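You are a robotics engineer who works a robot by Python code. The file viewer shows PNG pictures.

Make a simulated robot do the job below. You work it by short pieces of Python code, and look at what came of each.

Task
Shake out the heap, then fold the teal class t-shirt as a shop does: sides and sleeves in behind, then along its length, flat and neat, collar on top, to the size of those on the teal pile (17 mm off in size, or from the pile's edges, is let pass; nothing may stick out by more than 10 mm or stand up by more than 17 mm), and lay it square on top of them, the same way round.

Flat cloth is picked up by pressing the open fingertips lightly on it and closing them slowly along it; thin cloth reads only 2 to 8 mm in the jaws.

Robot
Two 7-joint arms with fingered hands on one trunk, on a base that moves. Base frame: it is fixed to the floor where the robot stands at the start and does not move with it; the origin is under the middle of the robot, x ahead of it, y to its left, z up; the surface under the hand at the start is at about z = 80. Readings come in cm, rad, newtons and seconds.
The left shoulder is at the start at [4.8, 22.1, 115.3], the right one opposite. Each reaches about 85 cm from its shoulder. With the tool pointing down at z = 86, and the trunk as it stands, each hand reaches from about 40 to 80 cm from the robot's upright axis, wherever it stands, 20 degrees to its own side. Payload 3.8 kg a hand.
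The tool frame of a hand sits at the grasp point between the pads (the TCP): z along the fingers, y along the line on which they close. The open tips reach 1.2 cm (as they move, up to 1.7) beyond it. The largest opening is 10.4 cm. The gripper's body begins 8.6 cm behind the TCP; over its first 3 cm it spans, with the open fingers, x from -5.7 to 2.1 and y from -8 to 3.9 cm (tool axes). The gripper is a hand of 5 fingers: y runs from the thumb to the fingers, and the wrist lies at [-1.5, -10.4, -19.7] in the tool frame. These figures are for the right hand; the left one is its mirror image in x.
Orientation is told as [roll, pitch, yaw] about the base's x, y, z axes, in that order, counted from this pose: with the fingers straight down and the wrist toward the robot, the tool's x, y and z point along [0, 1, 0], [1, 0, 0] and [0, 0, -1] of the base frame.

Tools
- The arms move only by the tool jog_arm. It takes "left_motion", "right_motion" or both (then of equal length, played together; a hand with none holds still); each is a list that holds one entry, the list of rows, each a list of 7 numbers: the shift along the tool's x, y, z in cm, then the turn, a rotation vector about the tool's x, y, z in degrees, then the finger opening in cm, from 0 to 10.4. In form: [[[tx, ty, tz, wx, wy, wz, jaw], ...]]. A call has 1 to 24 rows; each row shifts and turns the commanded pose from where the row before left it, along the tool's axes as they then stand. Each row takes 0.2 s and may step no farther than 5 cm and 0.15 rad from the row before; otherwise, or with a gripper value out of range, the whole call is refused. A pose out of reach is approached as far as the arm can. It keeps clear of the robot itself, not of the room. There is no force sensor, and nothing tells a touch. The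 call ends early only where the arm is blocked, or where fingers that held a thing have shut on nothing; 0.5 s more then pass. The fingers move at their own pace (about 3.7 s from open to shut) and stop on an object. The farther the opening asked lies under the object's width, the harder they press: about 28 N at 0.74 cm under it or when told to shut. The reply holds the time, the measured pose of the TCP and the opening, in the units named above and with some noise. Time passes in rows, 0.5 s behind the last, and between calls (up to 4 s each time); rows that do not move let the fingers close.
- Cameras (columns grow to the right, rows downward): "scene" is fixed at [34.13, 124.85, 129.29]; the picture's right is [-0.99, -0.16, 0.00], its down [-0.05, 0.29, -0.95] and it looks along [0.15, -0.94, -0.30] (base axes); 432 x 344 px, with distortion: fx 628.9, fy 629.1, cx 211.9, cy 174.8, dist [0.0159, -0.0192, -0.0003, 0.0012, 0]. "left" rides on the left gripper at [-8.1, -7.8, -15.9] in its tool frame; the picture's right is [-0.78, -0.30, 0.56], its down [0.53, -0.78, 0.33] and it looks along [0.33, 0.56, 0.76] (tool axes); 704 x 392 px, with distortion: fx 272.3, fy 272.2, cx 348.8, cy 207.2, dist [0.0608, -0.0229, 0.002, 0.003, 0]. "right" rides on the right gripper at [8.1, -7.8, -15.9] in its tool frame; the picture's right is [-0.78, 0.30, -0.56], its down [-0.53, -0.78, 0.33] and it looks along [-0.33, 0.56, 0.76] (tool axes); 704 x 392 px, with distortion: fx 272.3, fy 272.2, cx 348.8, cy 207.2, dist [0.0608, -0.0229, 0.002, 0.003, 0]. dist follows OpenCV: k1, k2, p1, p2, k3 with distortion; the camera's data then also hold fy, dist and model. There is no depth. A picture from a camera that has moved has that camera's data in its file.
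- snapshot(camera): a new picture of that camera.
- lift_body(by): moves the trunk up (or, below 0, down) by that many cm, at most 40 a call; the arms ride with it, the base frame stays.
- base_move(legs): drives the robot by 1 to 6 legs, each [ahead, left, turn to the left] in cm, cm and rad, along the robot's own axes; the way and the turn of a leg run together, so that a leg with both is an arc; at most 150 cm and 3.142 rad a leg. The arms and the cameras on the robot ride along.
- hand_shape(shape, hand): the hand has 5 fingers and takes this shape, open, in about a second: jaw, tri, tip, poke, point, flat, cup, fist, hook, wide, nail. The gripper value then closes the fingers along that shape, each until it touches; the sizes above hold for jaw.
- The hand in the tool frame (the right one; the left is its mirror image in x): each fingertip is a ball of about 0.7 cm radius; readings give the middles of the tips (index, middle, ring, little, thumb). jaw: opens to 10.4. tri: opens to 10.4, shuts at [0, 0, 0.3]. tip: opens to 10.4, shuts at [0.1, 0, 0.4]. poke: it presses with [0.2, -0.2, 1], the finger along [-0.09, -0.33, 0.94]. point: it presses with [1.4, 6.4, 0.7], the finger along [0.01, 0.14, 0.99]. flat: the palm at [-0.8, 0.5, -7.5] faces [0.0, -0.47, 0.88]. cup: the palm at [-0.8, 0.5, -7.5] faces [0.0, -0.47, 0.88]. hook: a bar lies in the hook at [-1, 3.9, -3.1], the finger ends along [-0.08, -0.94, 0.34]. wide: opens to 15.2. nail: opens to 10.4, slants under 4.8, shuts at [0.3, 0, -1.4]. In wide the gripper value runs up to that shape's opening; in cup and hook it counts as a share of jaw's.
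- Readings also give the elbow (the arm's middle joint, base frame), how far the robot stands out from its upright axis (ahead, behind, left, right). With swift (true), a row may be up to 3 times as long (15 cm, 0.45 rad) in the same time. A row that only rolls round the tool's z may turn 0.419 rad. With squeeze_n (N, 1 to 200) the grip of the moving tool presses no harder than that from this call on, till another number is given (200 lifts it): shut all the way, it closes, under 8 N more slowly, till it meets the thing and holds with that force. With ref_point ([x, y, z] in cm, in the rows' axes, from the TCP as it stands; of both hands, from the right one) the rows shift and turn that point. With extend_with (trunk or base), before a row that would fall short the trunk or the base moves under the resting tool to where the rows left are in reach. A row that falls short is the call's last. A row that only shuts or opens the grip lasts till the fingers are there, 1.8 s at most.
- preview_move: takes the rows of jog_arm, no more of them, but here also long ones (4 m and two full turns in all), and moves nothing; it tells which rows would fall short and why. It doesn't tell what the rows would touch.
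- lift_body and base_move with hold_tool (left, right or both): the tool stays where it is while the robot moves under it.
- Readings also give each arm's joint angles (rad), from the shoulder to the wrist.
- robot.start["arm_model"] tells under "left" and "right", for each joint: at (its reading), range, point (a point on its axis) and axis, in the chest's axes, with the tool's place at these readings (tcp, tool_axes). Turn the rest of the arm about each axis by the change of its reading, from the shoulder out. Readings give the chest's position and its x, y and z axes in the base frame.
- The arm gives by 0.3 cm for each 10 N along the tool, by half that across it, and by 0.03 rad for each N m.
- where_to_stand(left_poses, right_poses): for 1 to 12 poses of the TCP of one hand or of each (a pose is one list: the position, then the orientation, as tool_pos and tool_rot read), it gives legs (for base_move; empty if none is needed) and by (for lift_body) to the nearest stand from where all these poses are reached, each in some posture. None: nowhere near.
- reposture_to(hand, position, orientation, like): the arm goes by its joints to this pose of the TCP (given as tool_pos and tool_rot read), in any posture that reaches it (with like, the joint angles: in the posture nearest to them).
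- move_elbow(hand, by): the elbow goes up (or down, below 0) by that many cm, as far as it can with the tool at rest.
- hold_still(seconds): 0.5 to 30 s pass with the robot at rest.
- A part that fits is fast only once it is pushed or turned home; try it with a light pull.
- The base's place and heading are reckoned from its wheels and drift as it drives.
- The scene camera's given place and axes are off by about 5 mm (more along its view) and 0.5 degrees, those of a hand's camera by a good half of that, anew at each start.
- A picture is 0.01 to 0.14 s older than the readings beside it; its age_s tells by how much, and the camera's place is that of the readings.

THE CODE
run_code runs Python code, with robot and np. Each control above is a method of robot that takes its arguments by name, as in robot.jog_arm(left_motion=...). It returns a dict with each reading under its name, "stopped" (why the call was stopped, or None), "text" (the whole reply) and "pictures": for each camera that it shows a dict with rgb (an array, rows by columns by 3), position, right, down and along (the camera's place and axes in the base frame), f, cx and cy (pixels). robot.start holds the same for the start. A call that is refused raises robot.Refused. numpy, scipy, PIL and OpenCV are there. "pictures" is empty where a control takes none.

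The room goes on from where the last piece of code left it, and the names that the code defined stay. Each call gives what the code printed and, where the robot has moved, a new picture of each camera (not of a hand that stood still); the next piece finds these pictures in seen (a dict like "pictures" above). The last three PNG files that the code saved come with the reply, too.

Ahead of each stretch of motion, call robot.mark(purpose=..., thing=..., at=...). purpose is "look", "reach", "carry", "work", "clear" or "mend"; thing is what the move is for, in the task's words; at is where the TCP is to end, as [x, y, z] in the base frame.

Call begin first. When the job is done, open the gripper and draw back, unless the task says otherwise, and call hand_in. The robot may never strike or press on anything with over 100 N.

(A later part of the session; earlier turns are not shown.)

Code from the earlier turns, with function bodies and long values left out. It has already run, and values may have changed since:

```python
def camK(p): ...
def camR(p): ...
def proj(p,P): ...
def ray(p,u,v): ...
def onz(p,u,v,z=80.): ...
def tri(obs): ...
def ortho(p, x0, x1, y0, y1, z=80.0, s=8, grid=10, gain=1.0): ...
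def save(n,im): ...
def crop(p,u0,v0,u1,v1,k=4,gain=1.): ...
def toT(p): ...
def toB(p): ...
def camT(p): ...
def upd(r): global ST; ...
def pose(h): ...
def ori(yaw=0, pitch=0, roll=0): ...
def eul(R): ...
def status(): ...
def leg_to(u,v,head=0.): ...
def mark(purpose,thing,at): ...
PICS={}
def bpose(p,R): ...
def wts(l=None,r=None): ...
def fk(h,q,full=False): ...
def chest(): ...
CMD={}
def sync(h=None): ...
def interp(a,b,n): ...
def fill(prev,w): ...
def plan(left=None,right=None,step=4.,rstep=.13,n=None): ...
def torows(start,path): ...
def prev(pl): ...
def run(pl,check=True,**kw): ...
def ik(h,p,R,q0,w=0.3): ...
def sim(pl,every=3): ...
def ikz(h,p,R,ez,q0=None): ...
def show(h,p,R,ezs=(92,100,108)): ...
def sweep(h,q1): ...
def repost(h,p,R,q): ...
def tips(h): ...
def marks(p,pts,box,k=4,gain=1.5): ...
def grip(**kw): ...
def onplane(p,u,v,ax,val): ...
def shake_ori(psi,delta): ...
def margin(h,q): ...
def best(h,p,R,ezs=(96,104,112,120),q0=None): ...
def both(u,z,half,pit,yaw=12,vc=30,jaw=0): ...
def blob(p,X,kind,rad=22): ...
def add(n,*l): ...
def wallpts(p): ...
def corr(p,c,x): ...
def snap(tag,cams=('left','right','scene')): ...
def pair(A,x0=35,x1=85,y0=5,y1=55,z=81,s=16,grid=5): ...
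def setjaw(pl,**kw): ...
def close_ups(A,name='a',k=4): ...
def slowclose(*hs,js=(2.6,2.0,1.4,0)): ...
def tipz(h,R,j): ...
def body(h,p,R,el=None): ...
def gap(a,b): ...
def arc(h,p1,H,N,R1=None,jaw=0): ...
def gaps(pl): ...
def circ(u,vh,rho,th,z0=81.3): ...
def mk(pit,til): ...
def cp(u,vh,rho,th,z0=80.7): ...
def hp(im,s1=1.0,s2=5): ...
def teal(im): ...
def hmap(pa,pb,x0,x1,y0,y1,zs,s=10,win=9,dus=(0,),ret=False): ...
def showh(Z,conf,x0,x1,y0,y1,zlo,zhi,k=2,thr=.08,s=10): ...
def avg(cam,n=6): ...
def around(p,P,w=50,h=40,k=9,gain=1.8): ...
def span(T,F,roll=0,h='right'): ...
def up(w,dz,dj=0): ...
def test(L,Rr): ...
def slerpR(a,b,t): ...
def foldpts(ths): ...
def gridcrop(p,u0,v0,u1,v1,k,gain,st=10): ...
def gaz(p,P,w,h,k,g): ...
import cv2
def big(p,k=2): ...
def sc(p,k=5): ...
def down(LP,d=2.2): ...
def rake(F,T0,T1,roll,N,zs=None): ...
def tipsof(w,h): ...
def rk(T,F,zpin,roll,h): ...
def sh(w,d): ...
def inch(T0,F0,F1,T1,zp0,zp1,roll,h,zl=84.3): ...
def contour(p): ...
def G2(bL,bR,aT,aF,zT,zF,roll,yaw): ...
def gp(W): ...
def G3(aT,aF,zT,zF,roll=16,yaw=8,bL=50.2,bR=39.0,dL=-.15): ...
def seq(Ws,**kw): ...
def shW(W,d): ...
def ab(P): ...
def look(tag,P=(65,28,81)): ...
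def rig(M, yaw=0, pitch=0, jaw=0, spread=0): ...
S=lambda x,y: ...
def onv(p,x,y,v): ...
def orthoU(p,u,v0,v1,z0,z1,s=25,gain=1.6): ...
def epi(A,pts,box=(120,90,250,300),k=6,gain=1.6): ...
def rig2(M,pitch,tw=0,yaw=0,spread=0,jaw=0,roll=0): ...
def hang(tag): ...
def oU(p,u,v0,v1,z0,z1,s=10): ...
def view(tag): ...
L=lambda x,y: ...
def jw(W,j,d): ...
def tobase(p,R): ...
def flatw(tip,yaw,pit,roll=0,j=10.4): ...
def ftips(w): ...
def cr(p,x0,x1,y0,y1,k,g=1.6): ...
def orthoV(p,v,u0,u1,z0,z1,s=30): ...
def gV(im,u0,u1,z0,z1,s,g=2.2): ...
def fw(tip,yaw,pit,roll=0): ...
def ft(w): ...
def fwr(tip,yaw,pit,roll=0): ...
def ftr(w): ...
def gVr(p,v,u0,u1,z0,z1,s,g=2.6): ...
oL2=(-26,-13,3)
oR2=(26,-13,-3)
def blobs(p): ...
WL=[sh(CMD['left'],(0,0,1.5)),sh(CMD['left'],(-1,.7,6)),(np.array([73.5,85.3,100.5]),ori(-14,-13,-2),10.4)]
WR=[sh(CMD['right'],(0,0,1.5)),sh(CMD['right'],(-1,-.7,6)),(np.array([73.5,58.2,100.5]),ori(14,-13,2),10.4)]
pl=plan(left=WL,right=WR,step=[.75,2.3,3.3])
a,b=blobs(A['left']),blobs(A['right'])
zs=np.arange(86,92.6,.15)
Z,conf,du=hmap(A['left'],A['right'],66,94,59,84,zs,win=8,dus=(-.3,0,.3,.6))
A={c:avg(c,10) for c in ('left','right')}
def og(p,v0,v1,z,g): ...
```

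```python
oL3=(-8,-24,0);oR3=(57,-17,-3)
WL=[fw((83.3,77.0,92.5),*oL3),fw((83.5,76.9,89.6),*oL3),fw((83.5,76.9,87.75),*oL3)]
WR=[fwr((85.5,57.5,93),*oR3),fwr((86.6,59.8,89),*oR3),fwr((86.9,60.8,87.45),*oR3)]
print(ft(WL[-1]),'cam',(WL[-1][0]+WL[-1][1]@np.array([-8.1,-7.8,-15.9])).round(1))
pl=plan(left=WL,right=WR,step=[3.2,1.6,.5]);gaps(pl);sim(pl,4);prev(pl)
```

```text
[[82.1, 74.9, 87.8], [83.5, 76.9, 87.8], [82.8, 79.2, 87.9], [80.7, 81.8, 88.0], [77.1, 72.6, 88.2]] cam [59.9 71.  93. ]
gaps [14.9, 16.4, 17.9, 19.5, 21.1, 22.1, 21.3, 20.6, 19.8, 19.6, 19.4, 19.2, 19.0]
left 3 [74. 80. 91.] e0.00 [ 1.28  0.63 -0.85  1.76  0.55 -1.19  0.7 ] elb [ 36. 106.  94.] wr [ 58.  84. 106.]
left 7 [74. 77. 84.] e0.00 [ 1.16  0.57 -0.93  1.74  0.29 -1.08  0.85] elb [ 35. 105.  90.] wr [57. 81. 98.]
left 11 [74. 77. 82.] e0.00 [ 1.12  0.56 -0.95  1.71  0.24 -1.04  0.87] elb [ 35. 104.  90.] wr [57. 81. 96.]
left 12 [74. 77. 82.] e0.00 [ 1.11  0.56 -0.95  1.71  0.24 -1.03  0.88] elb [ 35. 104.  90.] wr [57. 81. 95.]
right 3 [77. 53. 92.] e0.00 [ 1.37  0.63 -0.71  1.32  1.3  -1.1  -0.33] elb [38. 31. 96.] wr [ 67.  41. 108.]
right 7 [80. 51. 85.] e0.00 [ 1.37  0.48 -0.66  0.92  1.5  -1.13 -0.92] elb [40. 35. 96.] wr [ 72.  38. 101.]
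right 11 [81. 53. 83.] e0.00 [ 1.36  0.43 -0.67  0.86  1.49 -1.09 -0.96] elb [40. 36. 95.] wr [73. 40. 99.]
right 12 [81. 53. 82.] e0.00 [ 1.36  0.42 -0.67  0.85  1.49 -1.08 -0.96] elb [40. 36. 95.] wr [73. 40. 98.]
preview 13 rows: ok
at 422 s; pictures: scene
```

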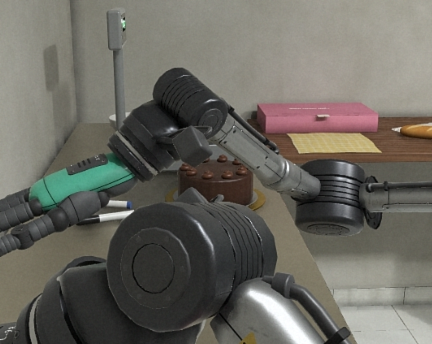

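```python
mark('work','teal class t-shirt',WL[-1][0])
r=run(pl);A=view('t22');print(tips('left').round(1),tips('right').round(1))
```

```text
preview 13 rows: ok
left err [ 0.07 -0.09  0.09] 0.6 tips [[-1.19, 9.7, -2.64], [1.03, 10.68, -2.0], [3.3, 9.81, -2.4], [5.53, 7.65, -3.54], [-4.1, 5.69, -4.72]]
right err [-0.07  0.14 -0.05] 0.1 tips [[1.17, 9.62, -2.52], [-0.99, 10.6, -1.94], [-3.27, 9.77, -2.43], [-5.52, 7.53, -3.59], [4.02, 5.64, -4.77]]
left [74.56 77.02 81.77] rpy [ -0.1 -24.4  -7.6] open 9.6 elbow [ 35. 104.  90.] q [1.112, 0.557, -0.953, 1.707, 0.222, -1.028, 0.887]
right [80.8  53.4  82.42] rpy [ -2.9 -17.1  56.9] open 9.6 elbow [40. 36. 95.] q [1.358, 0.428, -0.689, 0.859, 1.503, -1.066, -0.956]
base [ 6.1 68.3] 0.005 chest [ 10.5  68.6 106.4] t 425.1 stopped None
[[82.1 74.8 88.2]
 [83.5 76.9 88. ]
 [82.9 79.2 88. ]
 [80.7 81.8 88.1]
 [77.2 72.5 88.4]] [[84.3 61.2 87.6]
 [86.8 60.9 87.4]
 [88.1 58.9 87.8]
 [88.6 55.6 88.3]
 [79.4 59.1 88.4]]
at 425 s; pictures: scene, right, left, l.png, r.png
```

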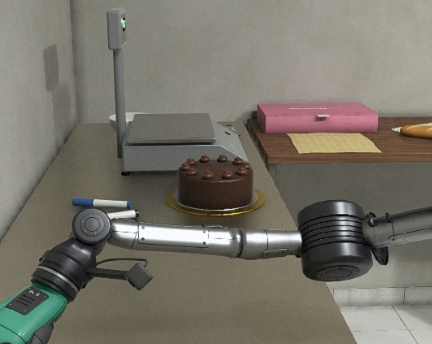

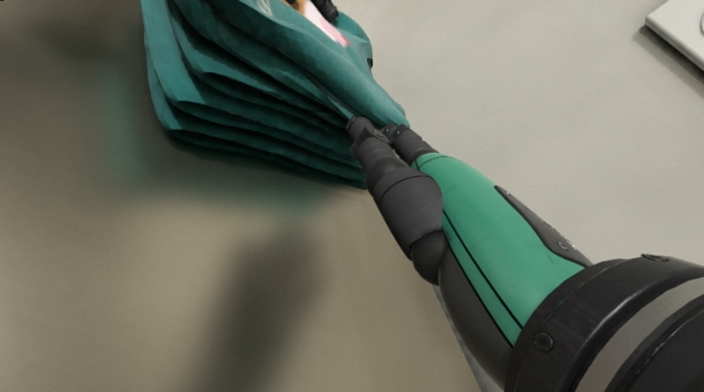

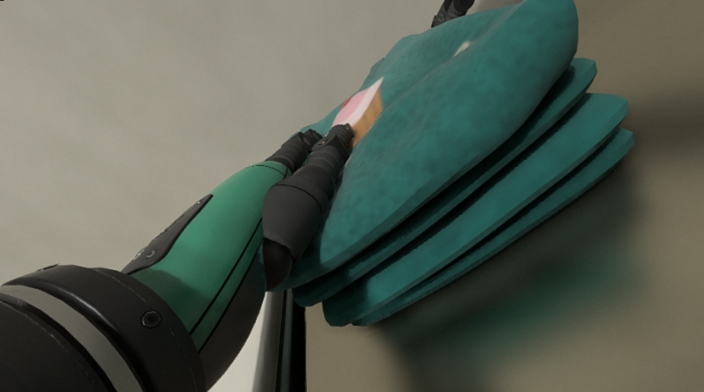

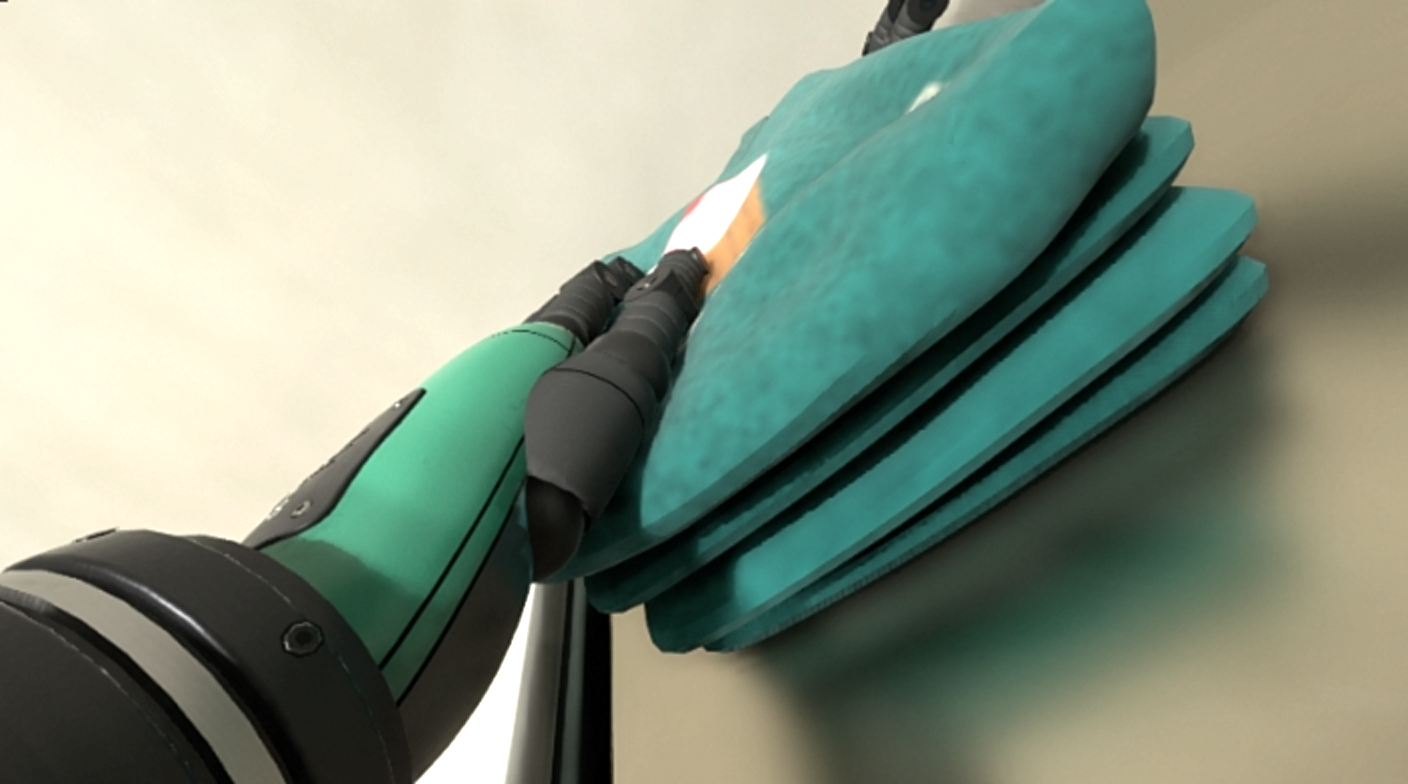

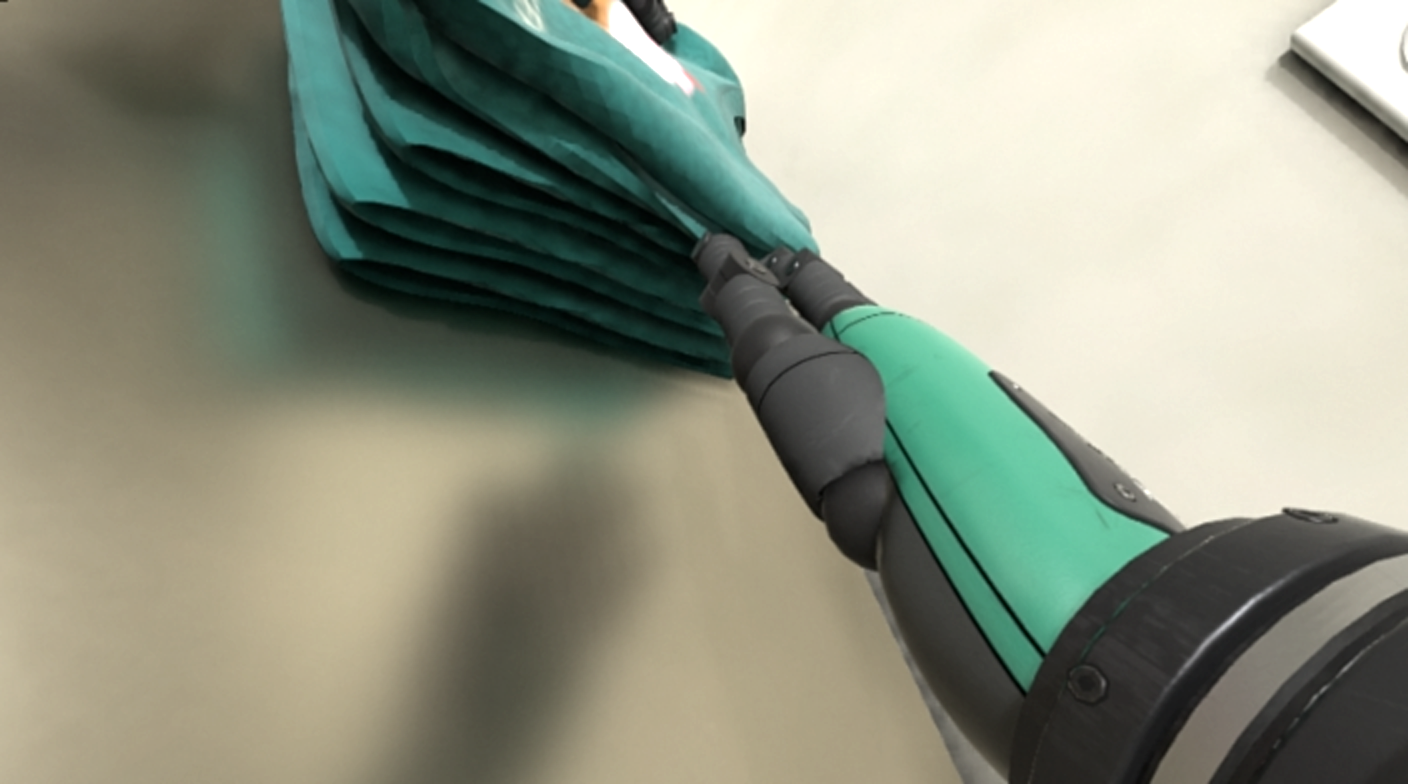

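```python
WL=[sh(CMD['left'],(0,0,-.3))]
WR=[fwr((87.0,61.6,87.15),*oR3),fwr((87.1,64.2,87.3),*oR3)]
mark('mend','teal class t-shirt',WR[-1][0])
r=run(plan(left=WL,right=WR,step=[.45,.45]));A=view('t23');print(tips('left').round(1),tips('right').round(1))
save('b',np.vstack([gVr(p,62.8,66,93,79.5,92,46) for p in (PICS['t22']['right'],A['right'])]))
```

```text
preview 8 rows: ok
left err [ 0.03 -0.12  0.26] 0.5 tips [[-1.19, 9.56, -2.46], [1.07, 10.7, -2.0], [3.3, 9.81, -2.4], [5.53, 7.65, -3.54], [-4.05, 5.8, -4.7]]
right err [-0.09  0.07  0.  ] 0.2 tips [[1.17, 9.62, -2.52], [-0.99, 10.6, -1.94], [-3.27, 9.77, -2.43], [-5.52, 7.53, -3.59], [4.02, 5.64, -4.77]]
left [74.52 76.98 81.64] rpy [ -0.2 -24.5  -7.7] open 0.0 elbow [ 35. 104.  89.] q [1.107, 0.559, -0.953, 1.707, 0.216, -1.021, 0.89]
right [80.98 56.73 82.32] rpy [ -3.  -17.1  56.8] open 9.6 elbow [40. 38. 95.] q [1.361, 0.379, -0.71, 0.867, 1.461, -1.031, -0.902]
base [ 6.1 68.3] 0.005 chest [ 10.4  68.6 106.4] t 427.6 stopped None
[[82.  74.8 87.8]
 [83.5 76.9 87.9]
 [82.8 79.2 87.9]
 [80.7 81.7 88. ]
 [77.3 72.5 88.3]] [[84.5 64.5 87.5]
 [86.9 64.2 87.3]
 [88.3 62.2 87.7]
 [88.8 58.9 88.2]
 [79.6 62.4 88.3]]
at 428 s; pictures: scene, right, l.png, r.png, b.png
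```

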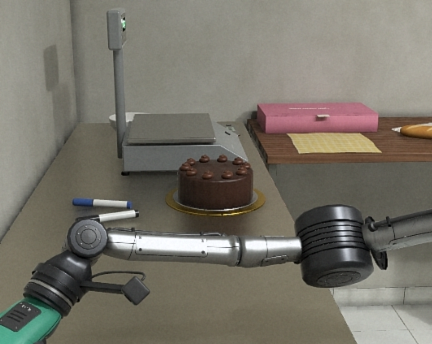

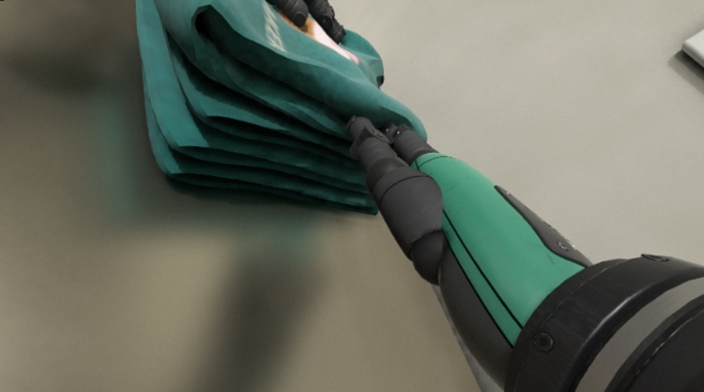

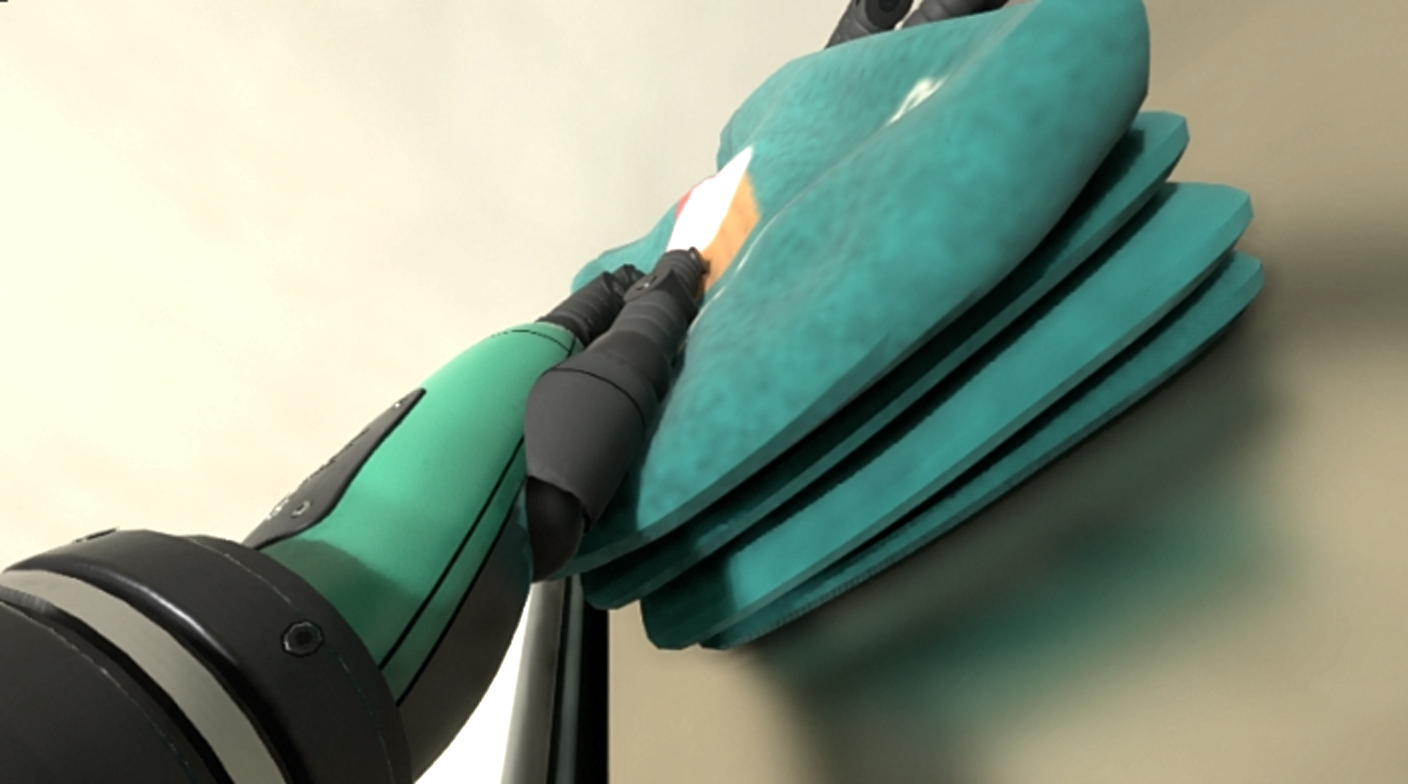

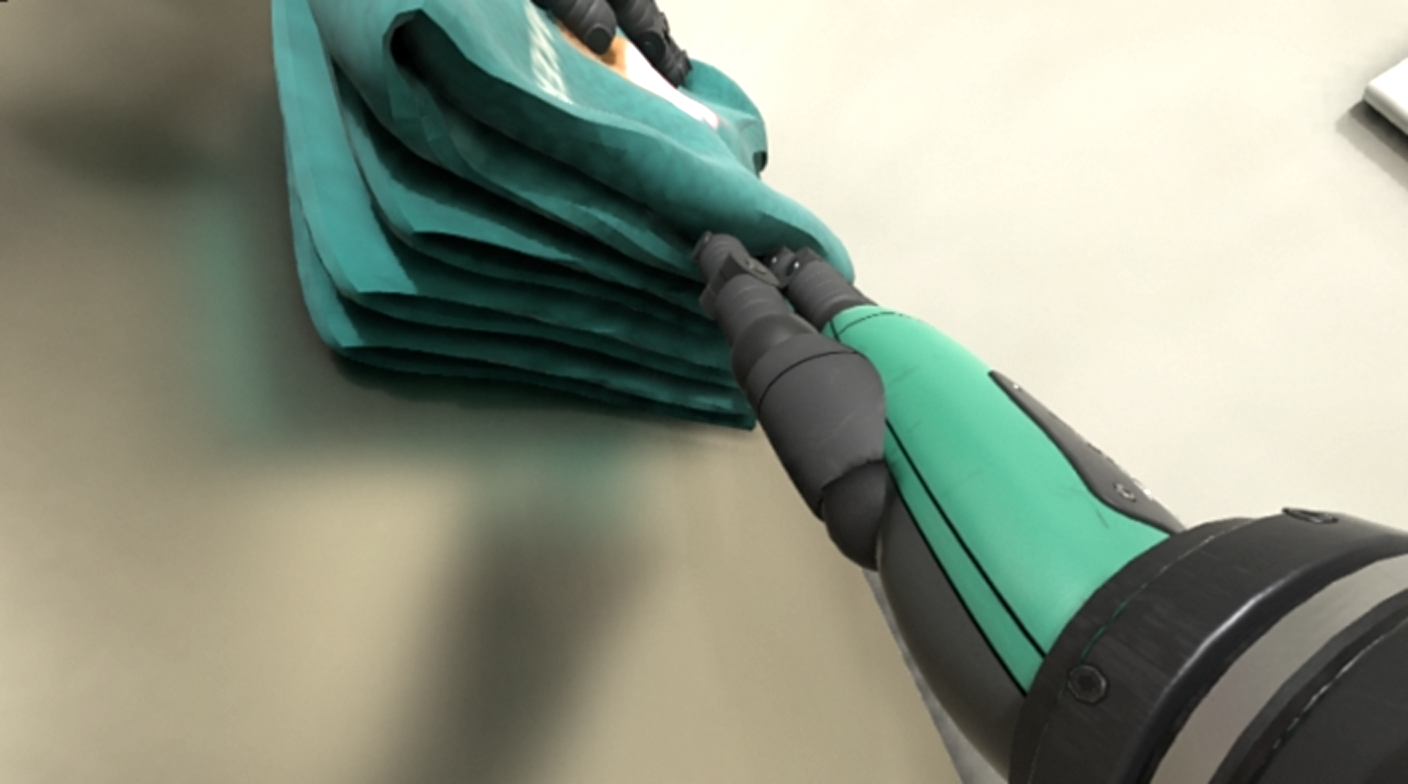

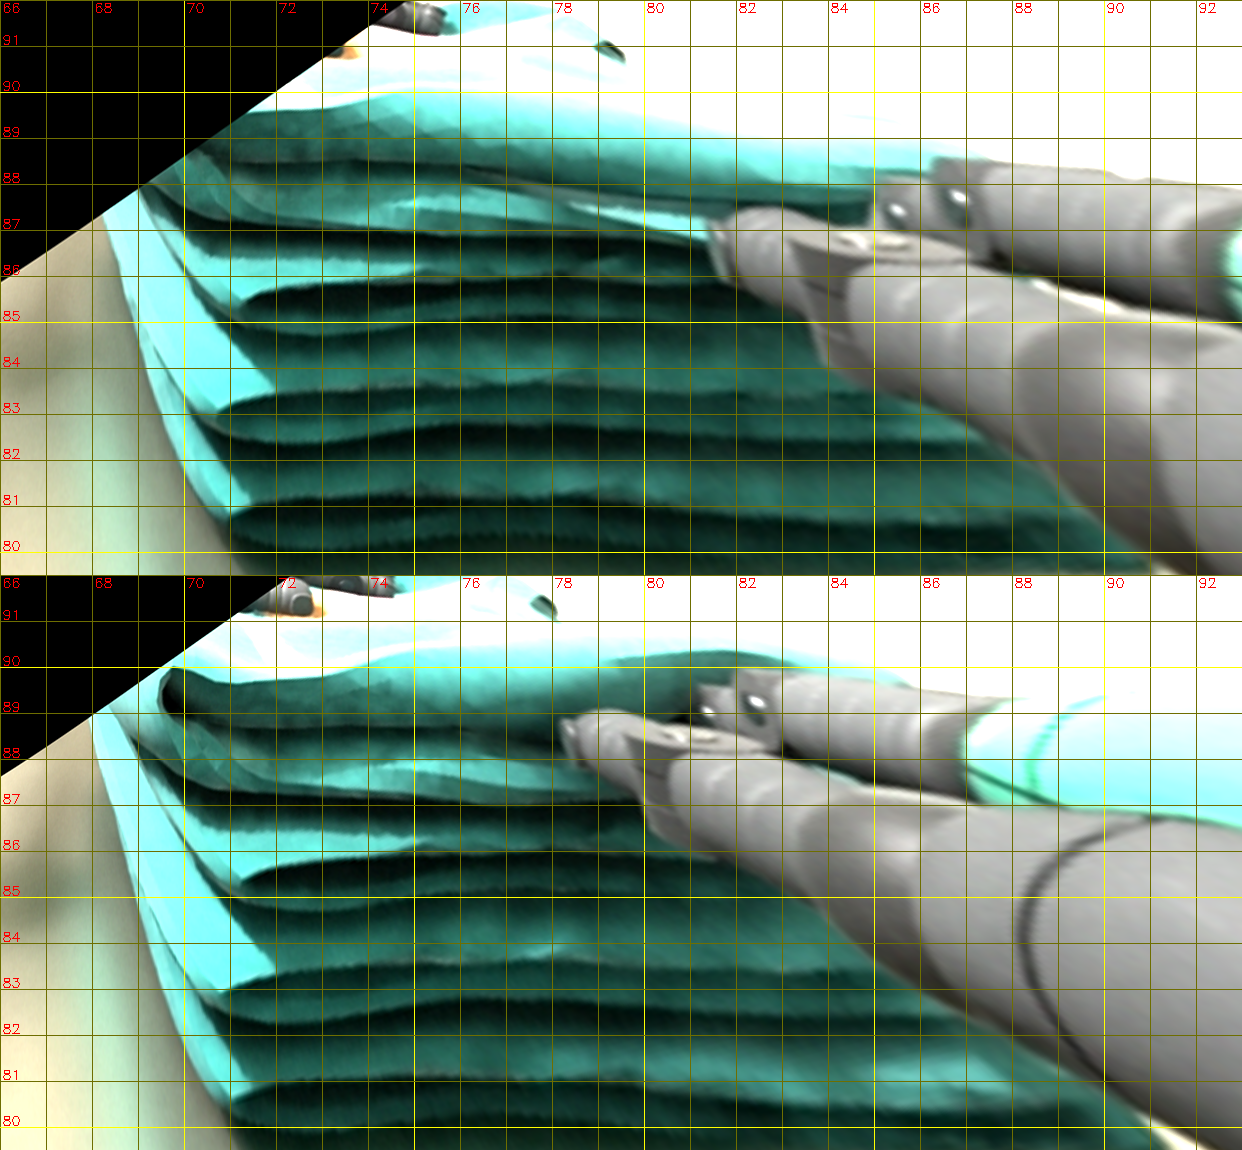

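```python
l0=CMD['left']
WL=[l0,l0,sh(l0,(0,0,2.0)),sh(l0,(-.5,1.5,7)),(np.array([74.5,85.3,97.5]),ori(-16,-14,-2),10.4)]
WR=[fwr((87.1,63.9,87.9),*oR3),fwr((86.8,61.0,88.2),*oR3),fwr((86.3,59.7,91),*oR3),fwr((85,59,96),45,-15,-2),(np.array([74.5,58.4,97.5]),ori(16,-14,2),10.4)]
pl=plan(left=WL,right=WR,step=[.7,.75,1.1,2.6,3.2]);gaps(pl)
mark('clear','teal class t-shirt',WR[-1][0])
r=run(pl);A={c:avg(c,8) for c in ('left','right')};PICS['t24']=A;print(A['left']['position'],A['right']['position'])
zs=np.arange(86,92.6,.15)
Z,conf,du=hmap(A['left'],A['right'],66,94,59,84,zs,win=8,dus=(-.3,0,.3));print(du)
save('a',showh(Z,conf,66,94,59,84,87,92,k=4))
save('b',np.hstack([og(A['left'],75,83,87,2.4),og(A['right'],75,83,87,1.7),og(A['right'],60,68,87,1.9)]))
save('c',pair(A,64,96,57,85,89,24,1))
```

```text
gaps [16.1, 16.7, 17.4, 18.1, 18.8, 19.2, 19.6, 20.0, 20.0, 19.2, 18.3, 17.2, 16.1, 15.2, 14.5]
preview 15 rows: ok
left err [ 0.01 -0.12 -0.07] 0.3 tips [[-1.21, 9.58, -2.49], [0.96, 10.65, -1.93], [3.21, 9.82, -2.37], [5.53, 7.65, -3.54], [-4.06, 5.75, -4.69]]
right err [ 0.04  0.07 -0.1 ] 0.3 tips [[1.17, 9.62, -2.52], [-0.99, 10.6, -1.94], [-3.27, 9.77, -2.43], [-5.52, 7.53, -3.59], [4.02, 5.64, -4.77]]
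left [74.51 85.18 97.43] rpy [ -1.9 -13.9 -15.8] open 0.0 elbow [ 37. 108.  98.] q [1.428, 0.677, -0.752, 1.609, 0.918, -1.276, 0.389]
right [74.54 58.47 97.4 ] rpy [  1.9 -13.9  15.8] open 9.6 elbow [39. 32. 99.] q [1.494, 0.583, -0.859, 1.604, 0.845, -1.295, 0.525]
base [ 6.1 68.3] 0.005 chest [ 10.5  68.5 106.3] t 431.4 stopped None
[ 61.36160602  80.95424709 111.5707161 ] [ 61.21274797  62.56140532 111.2701596 ]
0
at 431 s; pictures: scene, right, left, a.png, b.png, c.png
```

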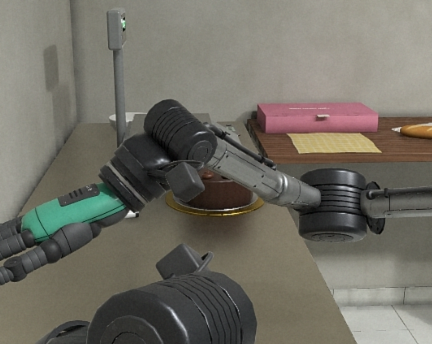

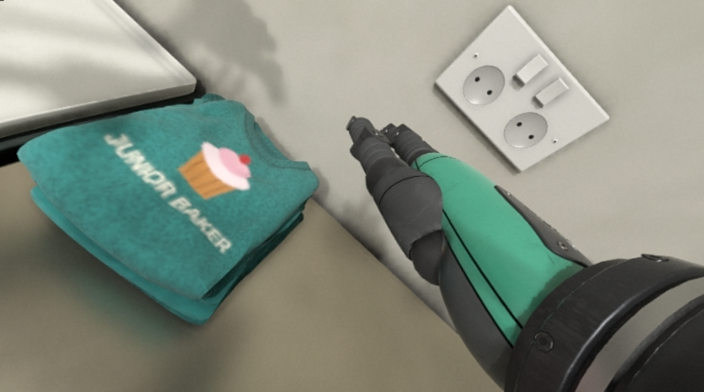

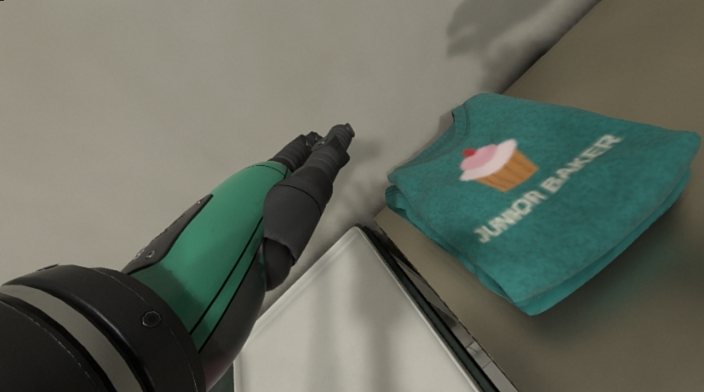

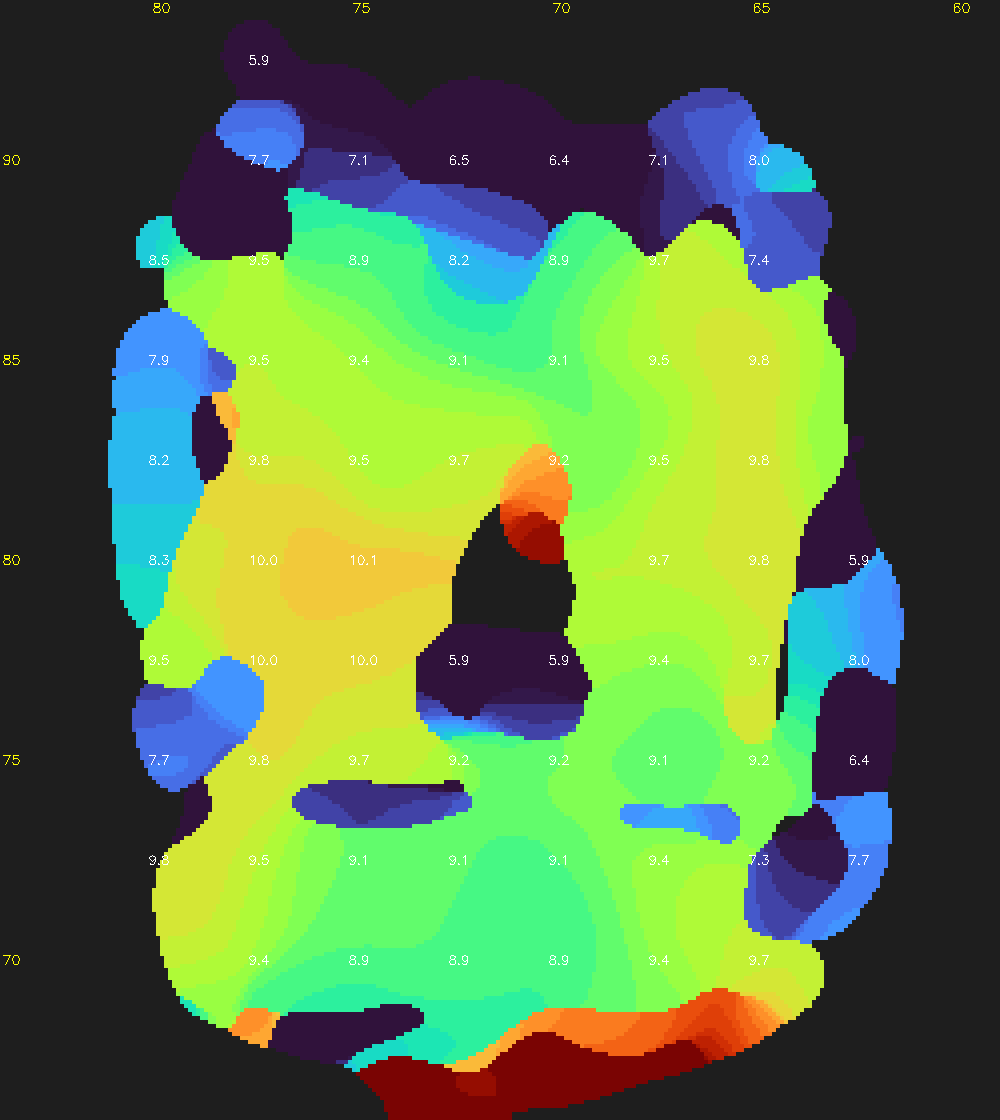

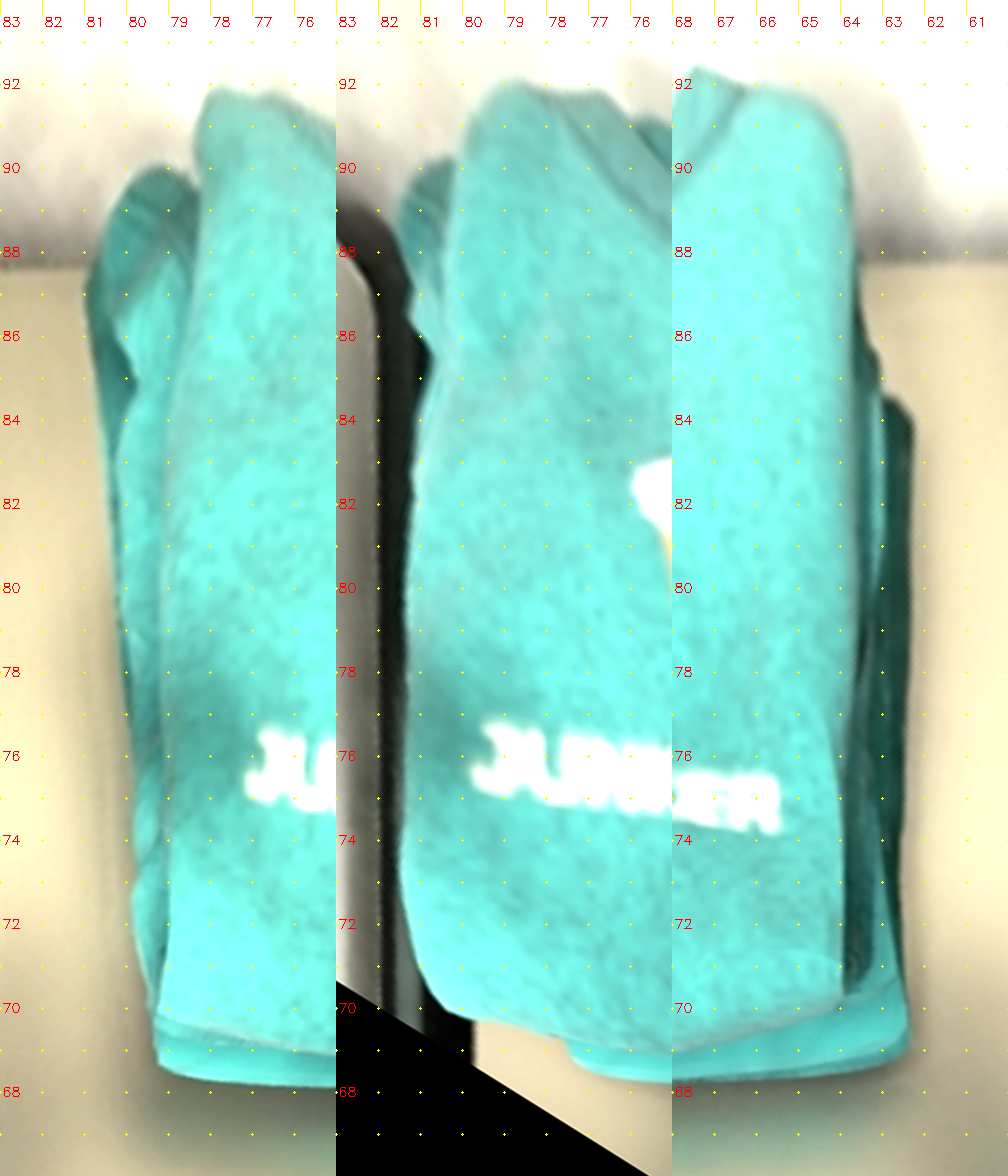

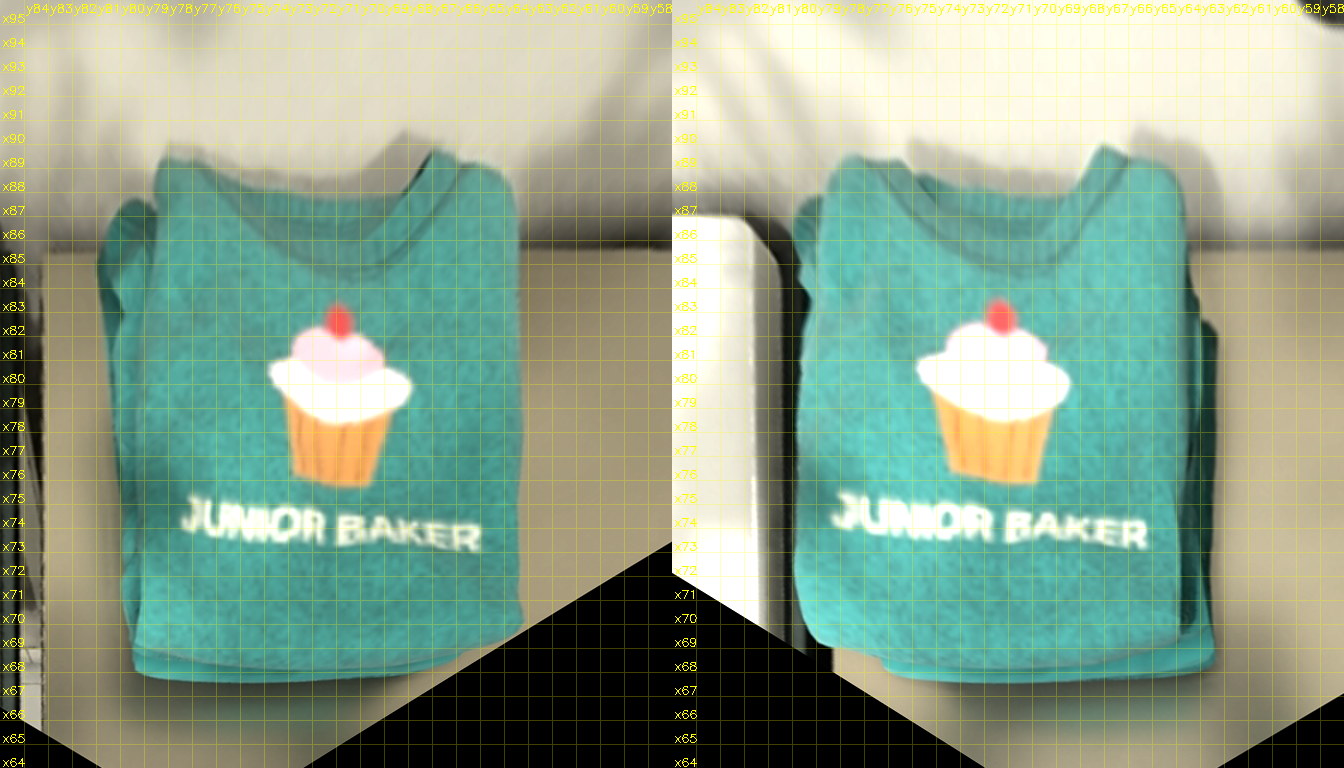

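```python
o4=(-56,-17,4)
Ws=[fw((85.5,84,93),*o4),fw((87.2,82.6,88.6),*o4),fw((87.5,81.7,87.55),*o4),fw((87.6,79.3,87.55),*o4)]
print(ft(Ws[-1]))
pl=plan(left=Ws,step=[3,2,.8,.45]);sim(pl,5)
mark('mend','teal class t-shirt',Ws[-1][0])
r=run(pl)
if r:
    A=view('t25');print(tips('left').round(1))
    save('a',cr(A['left'],260,560,0,250,4,2.0))
    save('c',np.hstack([ortho(PICS[t]['right'],64,96,57,85,z=88.5,s=22,grid=1,gain=1.4) for t in ('t24','t25')]))
```

```text
[[85.2, 79.0, 87.6], [87.6, 79.3, 87.6], [88.8, 81.3, 87.9], [89.3, 84.6, 88.5], [80.1, 80.9, 88.4]]
left 4 [79. 90. 90.] e0.00 [ 1.35  0.61 -0.62  1.11  1.44 -1.15 -0.71] elb [ 37. 106.  96.] wr [ 69. 103. 106.]
left 9 [81. 90. 83.] e0.00 [ 1.39  0.45 -0.62  0.75  1.51 -1.13 -1.07] elb [ 40. 102.  96.] wr [ 72. 103.  99.]
left 14 [81. 88. 83.] e0.00 [ 1.38  0.42 -0.63  0.76  1.49 -1.1  -1.05] elb [ 40. 101.  96.] wr [ 73. 101.  98.]
left 16 [81. 87. 83.] e0.00 [ 1.38  0.41 -0.64  0.77  1.48 -1.09 -1.03] elb [ 40. 101.  96.] wr [ 73. 100.  98.]
preview 17 rows: ok
left err [-0.01 -0.02 -0.13] 0.3 tips [[-1.21, 9.58, -2.49], [0.96, 10.65, -1.93], [3.21, 9.82, -2.37], [5.53, 7.65, -3.54], [-4.06, 5.75, -4.69]]
left [81.46 86.74 82.42] rpy [  3.9 -16.9 -55.7] open 0.0 elbow [ 40. 101.  96.] q [1.391, 0.426, -0.693, 0.778, 1.524, -1.07, -1.019]
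right [74.5  58.51 97.43] rpy [  1.9 -13.9  15.9] open 9.6 elbow [39. 32. 99.] q [1.492, 0.583, -0.859, 1.604, 0.846, -1.293, 0.524]
base [ 6.1 68.3] 0.005 chest [ 10.5  68.5 106.4] t 435.3 stopped None
[[85.1 79.  87.5]
 [87.6 79.3 87.4]
 [88.8 81.3 87.7]
 [89.3 84.6 88.4]
 [80.2 80.8 88.3]]
at 435 s; pictures: scene, left, r.png, a.png, c.png
```

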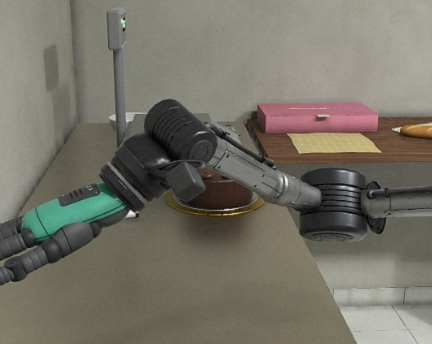

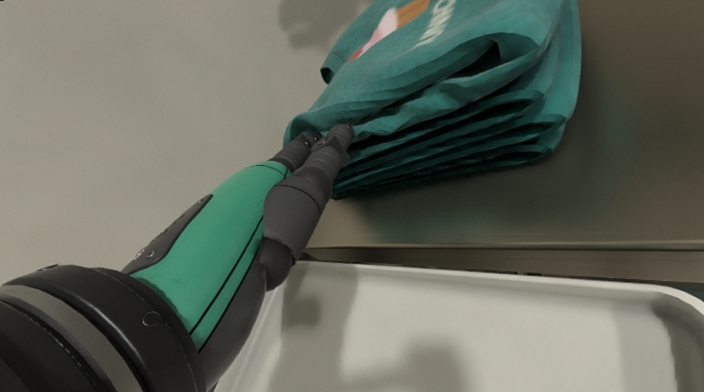

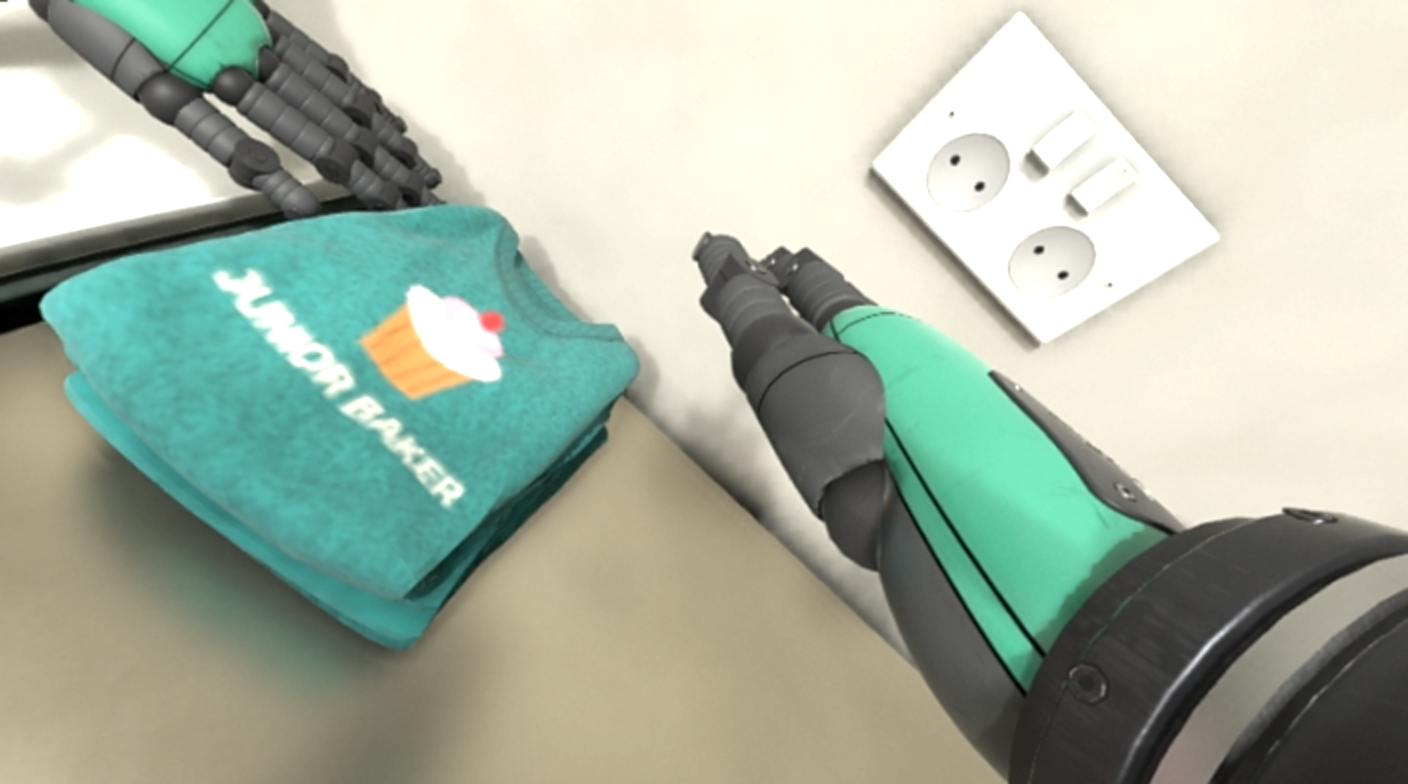

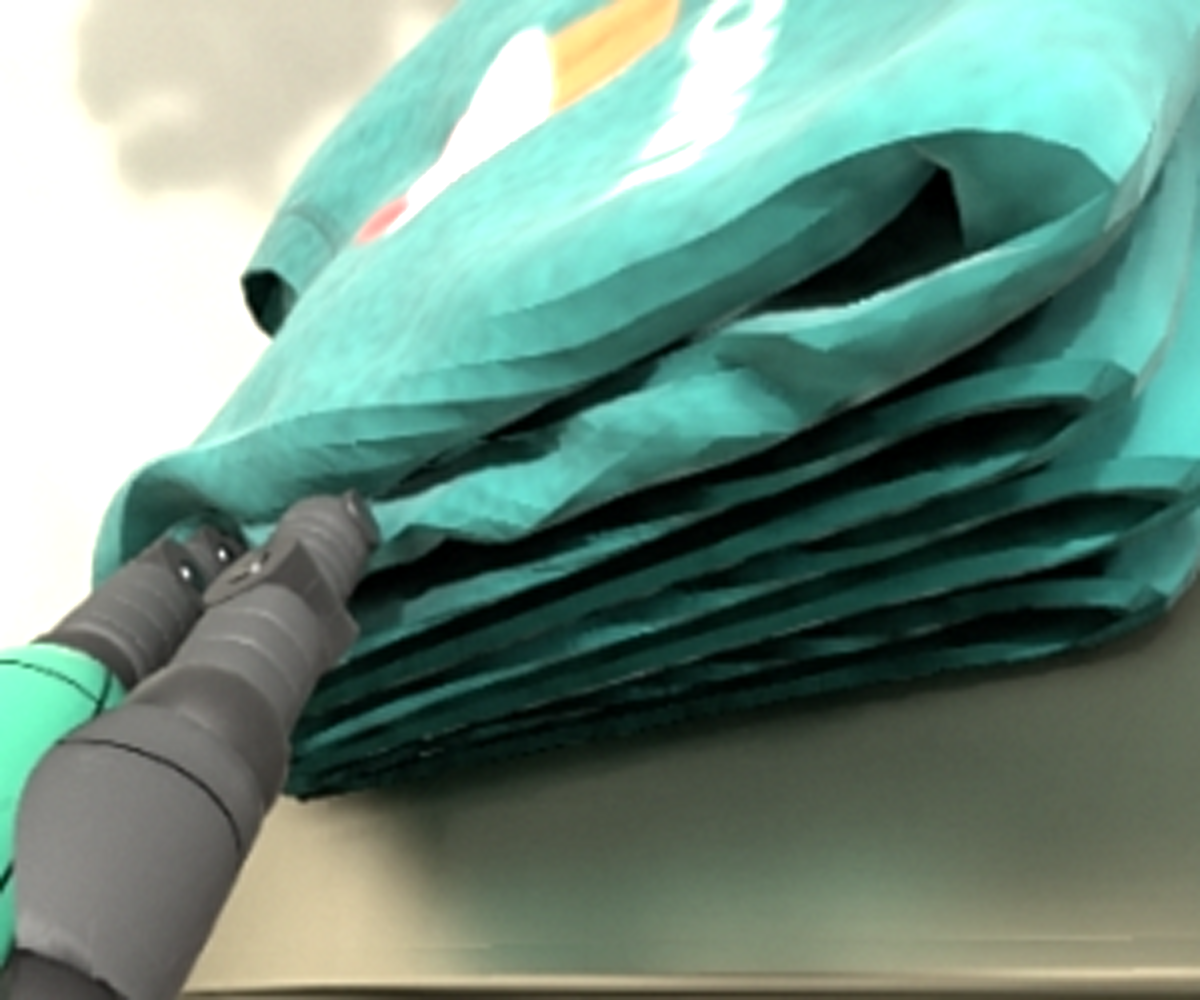

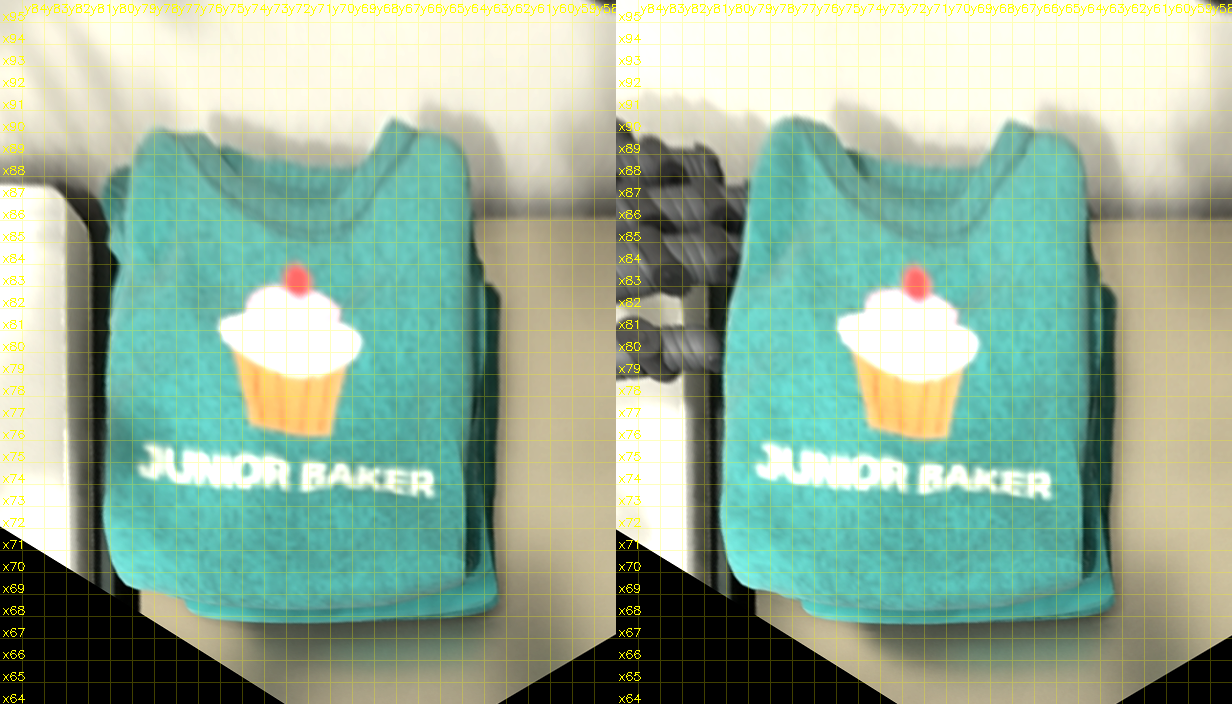

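```python
Ws=[fw((87.5,80.3,87.8),*o4),fw((87.2,82.3,88.6),*o4),fw((85.5,83.5,94),*o4),(np.array([74.5,85.3,97.5]),ori(-16,-14,-2),10.4)]
mark('clear','teal class t-shirt',Ws[-1][0])
r=run(plan(left=Ws,step=[.55,1.1,2.5,3.2]))
A={c:avg(c,8) for c in ('left','right')};PICS['t26']=A
Z,conf,du=hmap(A['left'],A['right'],66,94,59,84,zs,win=8,dus=(-.3,0,.3));print(du)
save('a',showh(Z,conf,66,94,59,84,87,92,k=4))
save('b',np.hstack([og(PICS['t24']['left'],75,83,87,2.4),og(A['left'],75,83,87,2.4),og(A['right'],75,83,87,1.7),og(A['right'],60,68,87,1.9)]))
save('c',pair(A,64,96,57,85,89,24,1))
```

```text
preview 13 rows: ok
left err [ 0.11 -0.03 -0.09] 0.7 tips [[-1.21, 9.58, -2.49], [0.96, 10.65, -1.93], [3.21, 9.82, -2.37], [5.53, 7.65, -3.54], [-4.06, 5.75, -4.69]]
left [74.61 85.27 97.41] rpy [ -2.2 -13.8 -15.3] open 0.0 elbow [ 37. 108.  99.] q [1.457, 0.696, -0.794, 1.604, 0.941, -1.257, 0.41]
right [74.49 58.52 97.42] rpy [  1.9 -13.9  15.9] open 9.6 elbow [39. 32. 99.] q [1.494, 0.585, -0.857, 1.607, 0.846, -1.297, 0.524]
base [ 6.1 68.3] 0.005 chest [ 10.6  68.6 106.2] t 438.5 stopped None
0
at 438 s; pictures: scene, left, a.png, b.png, c.png
```

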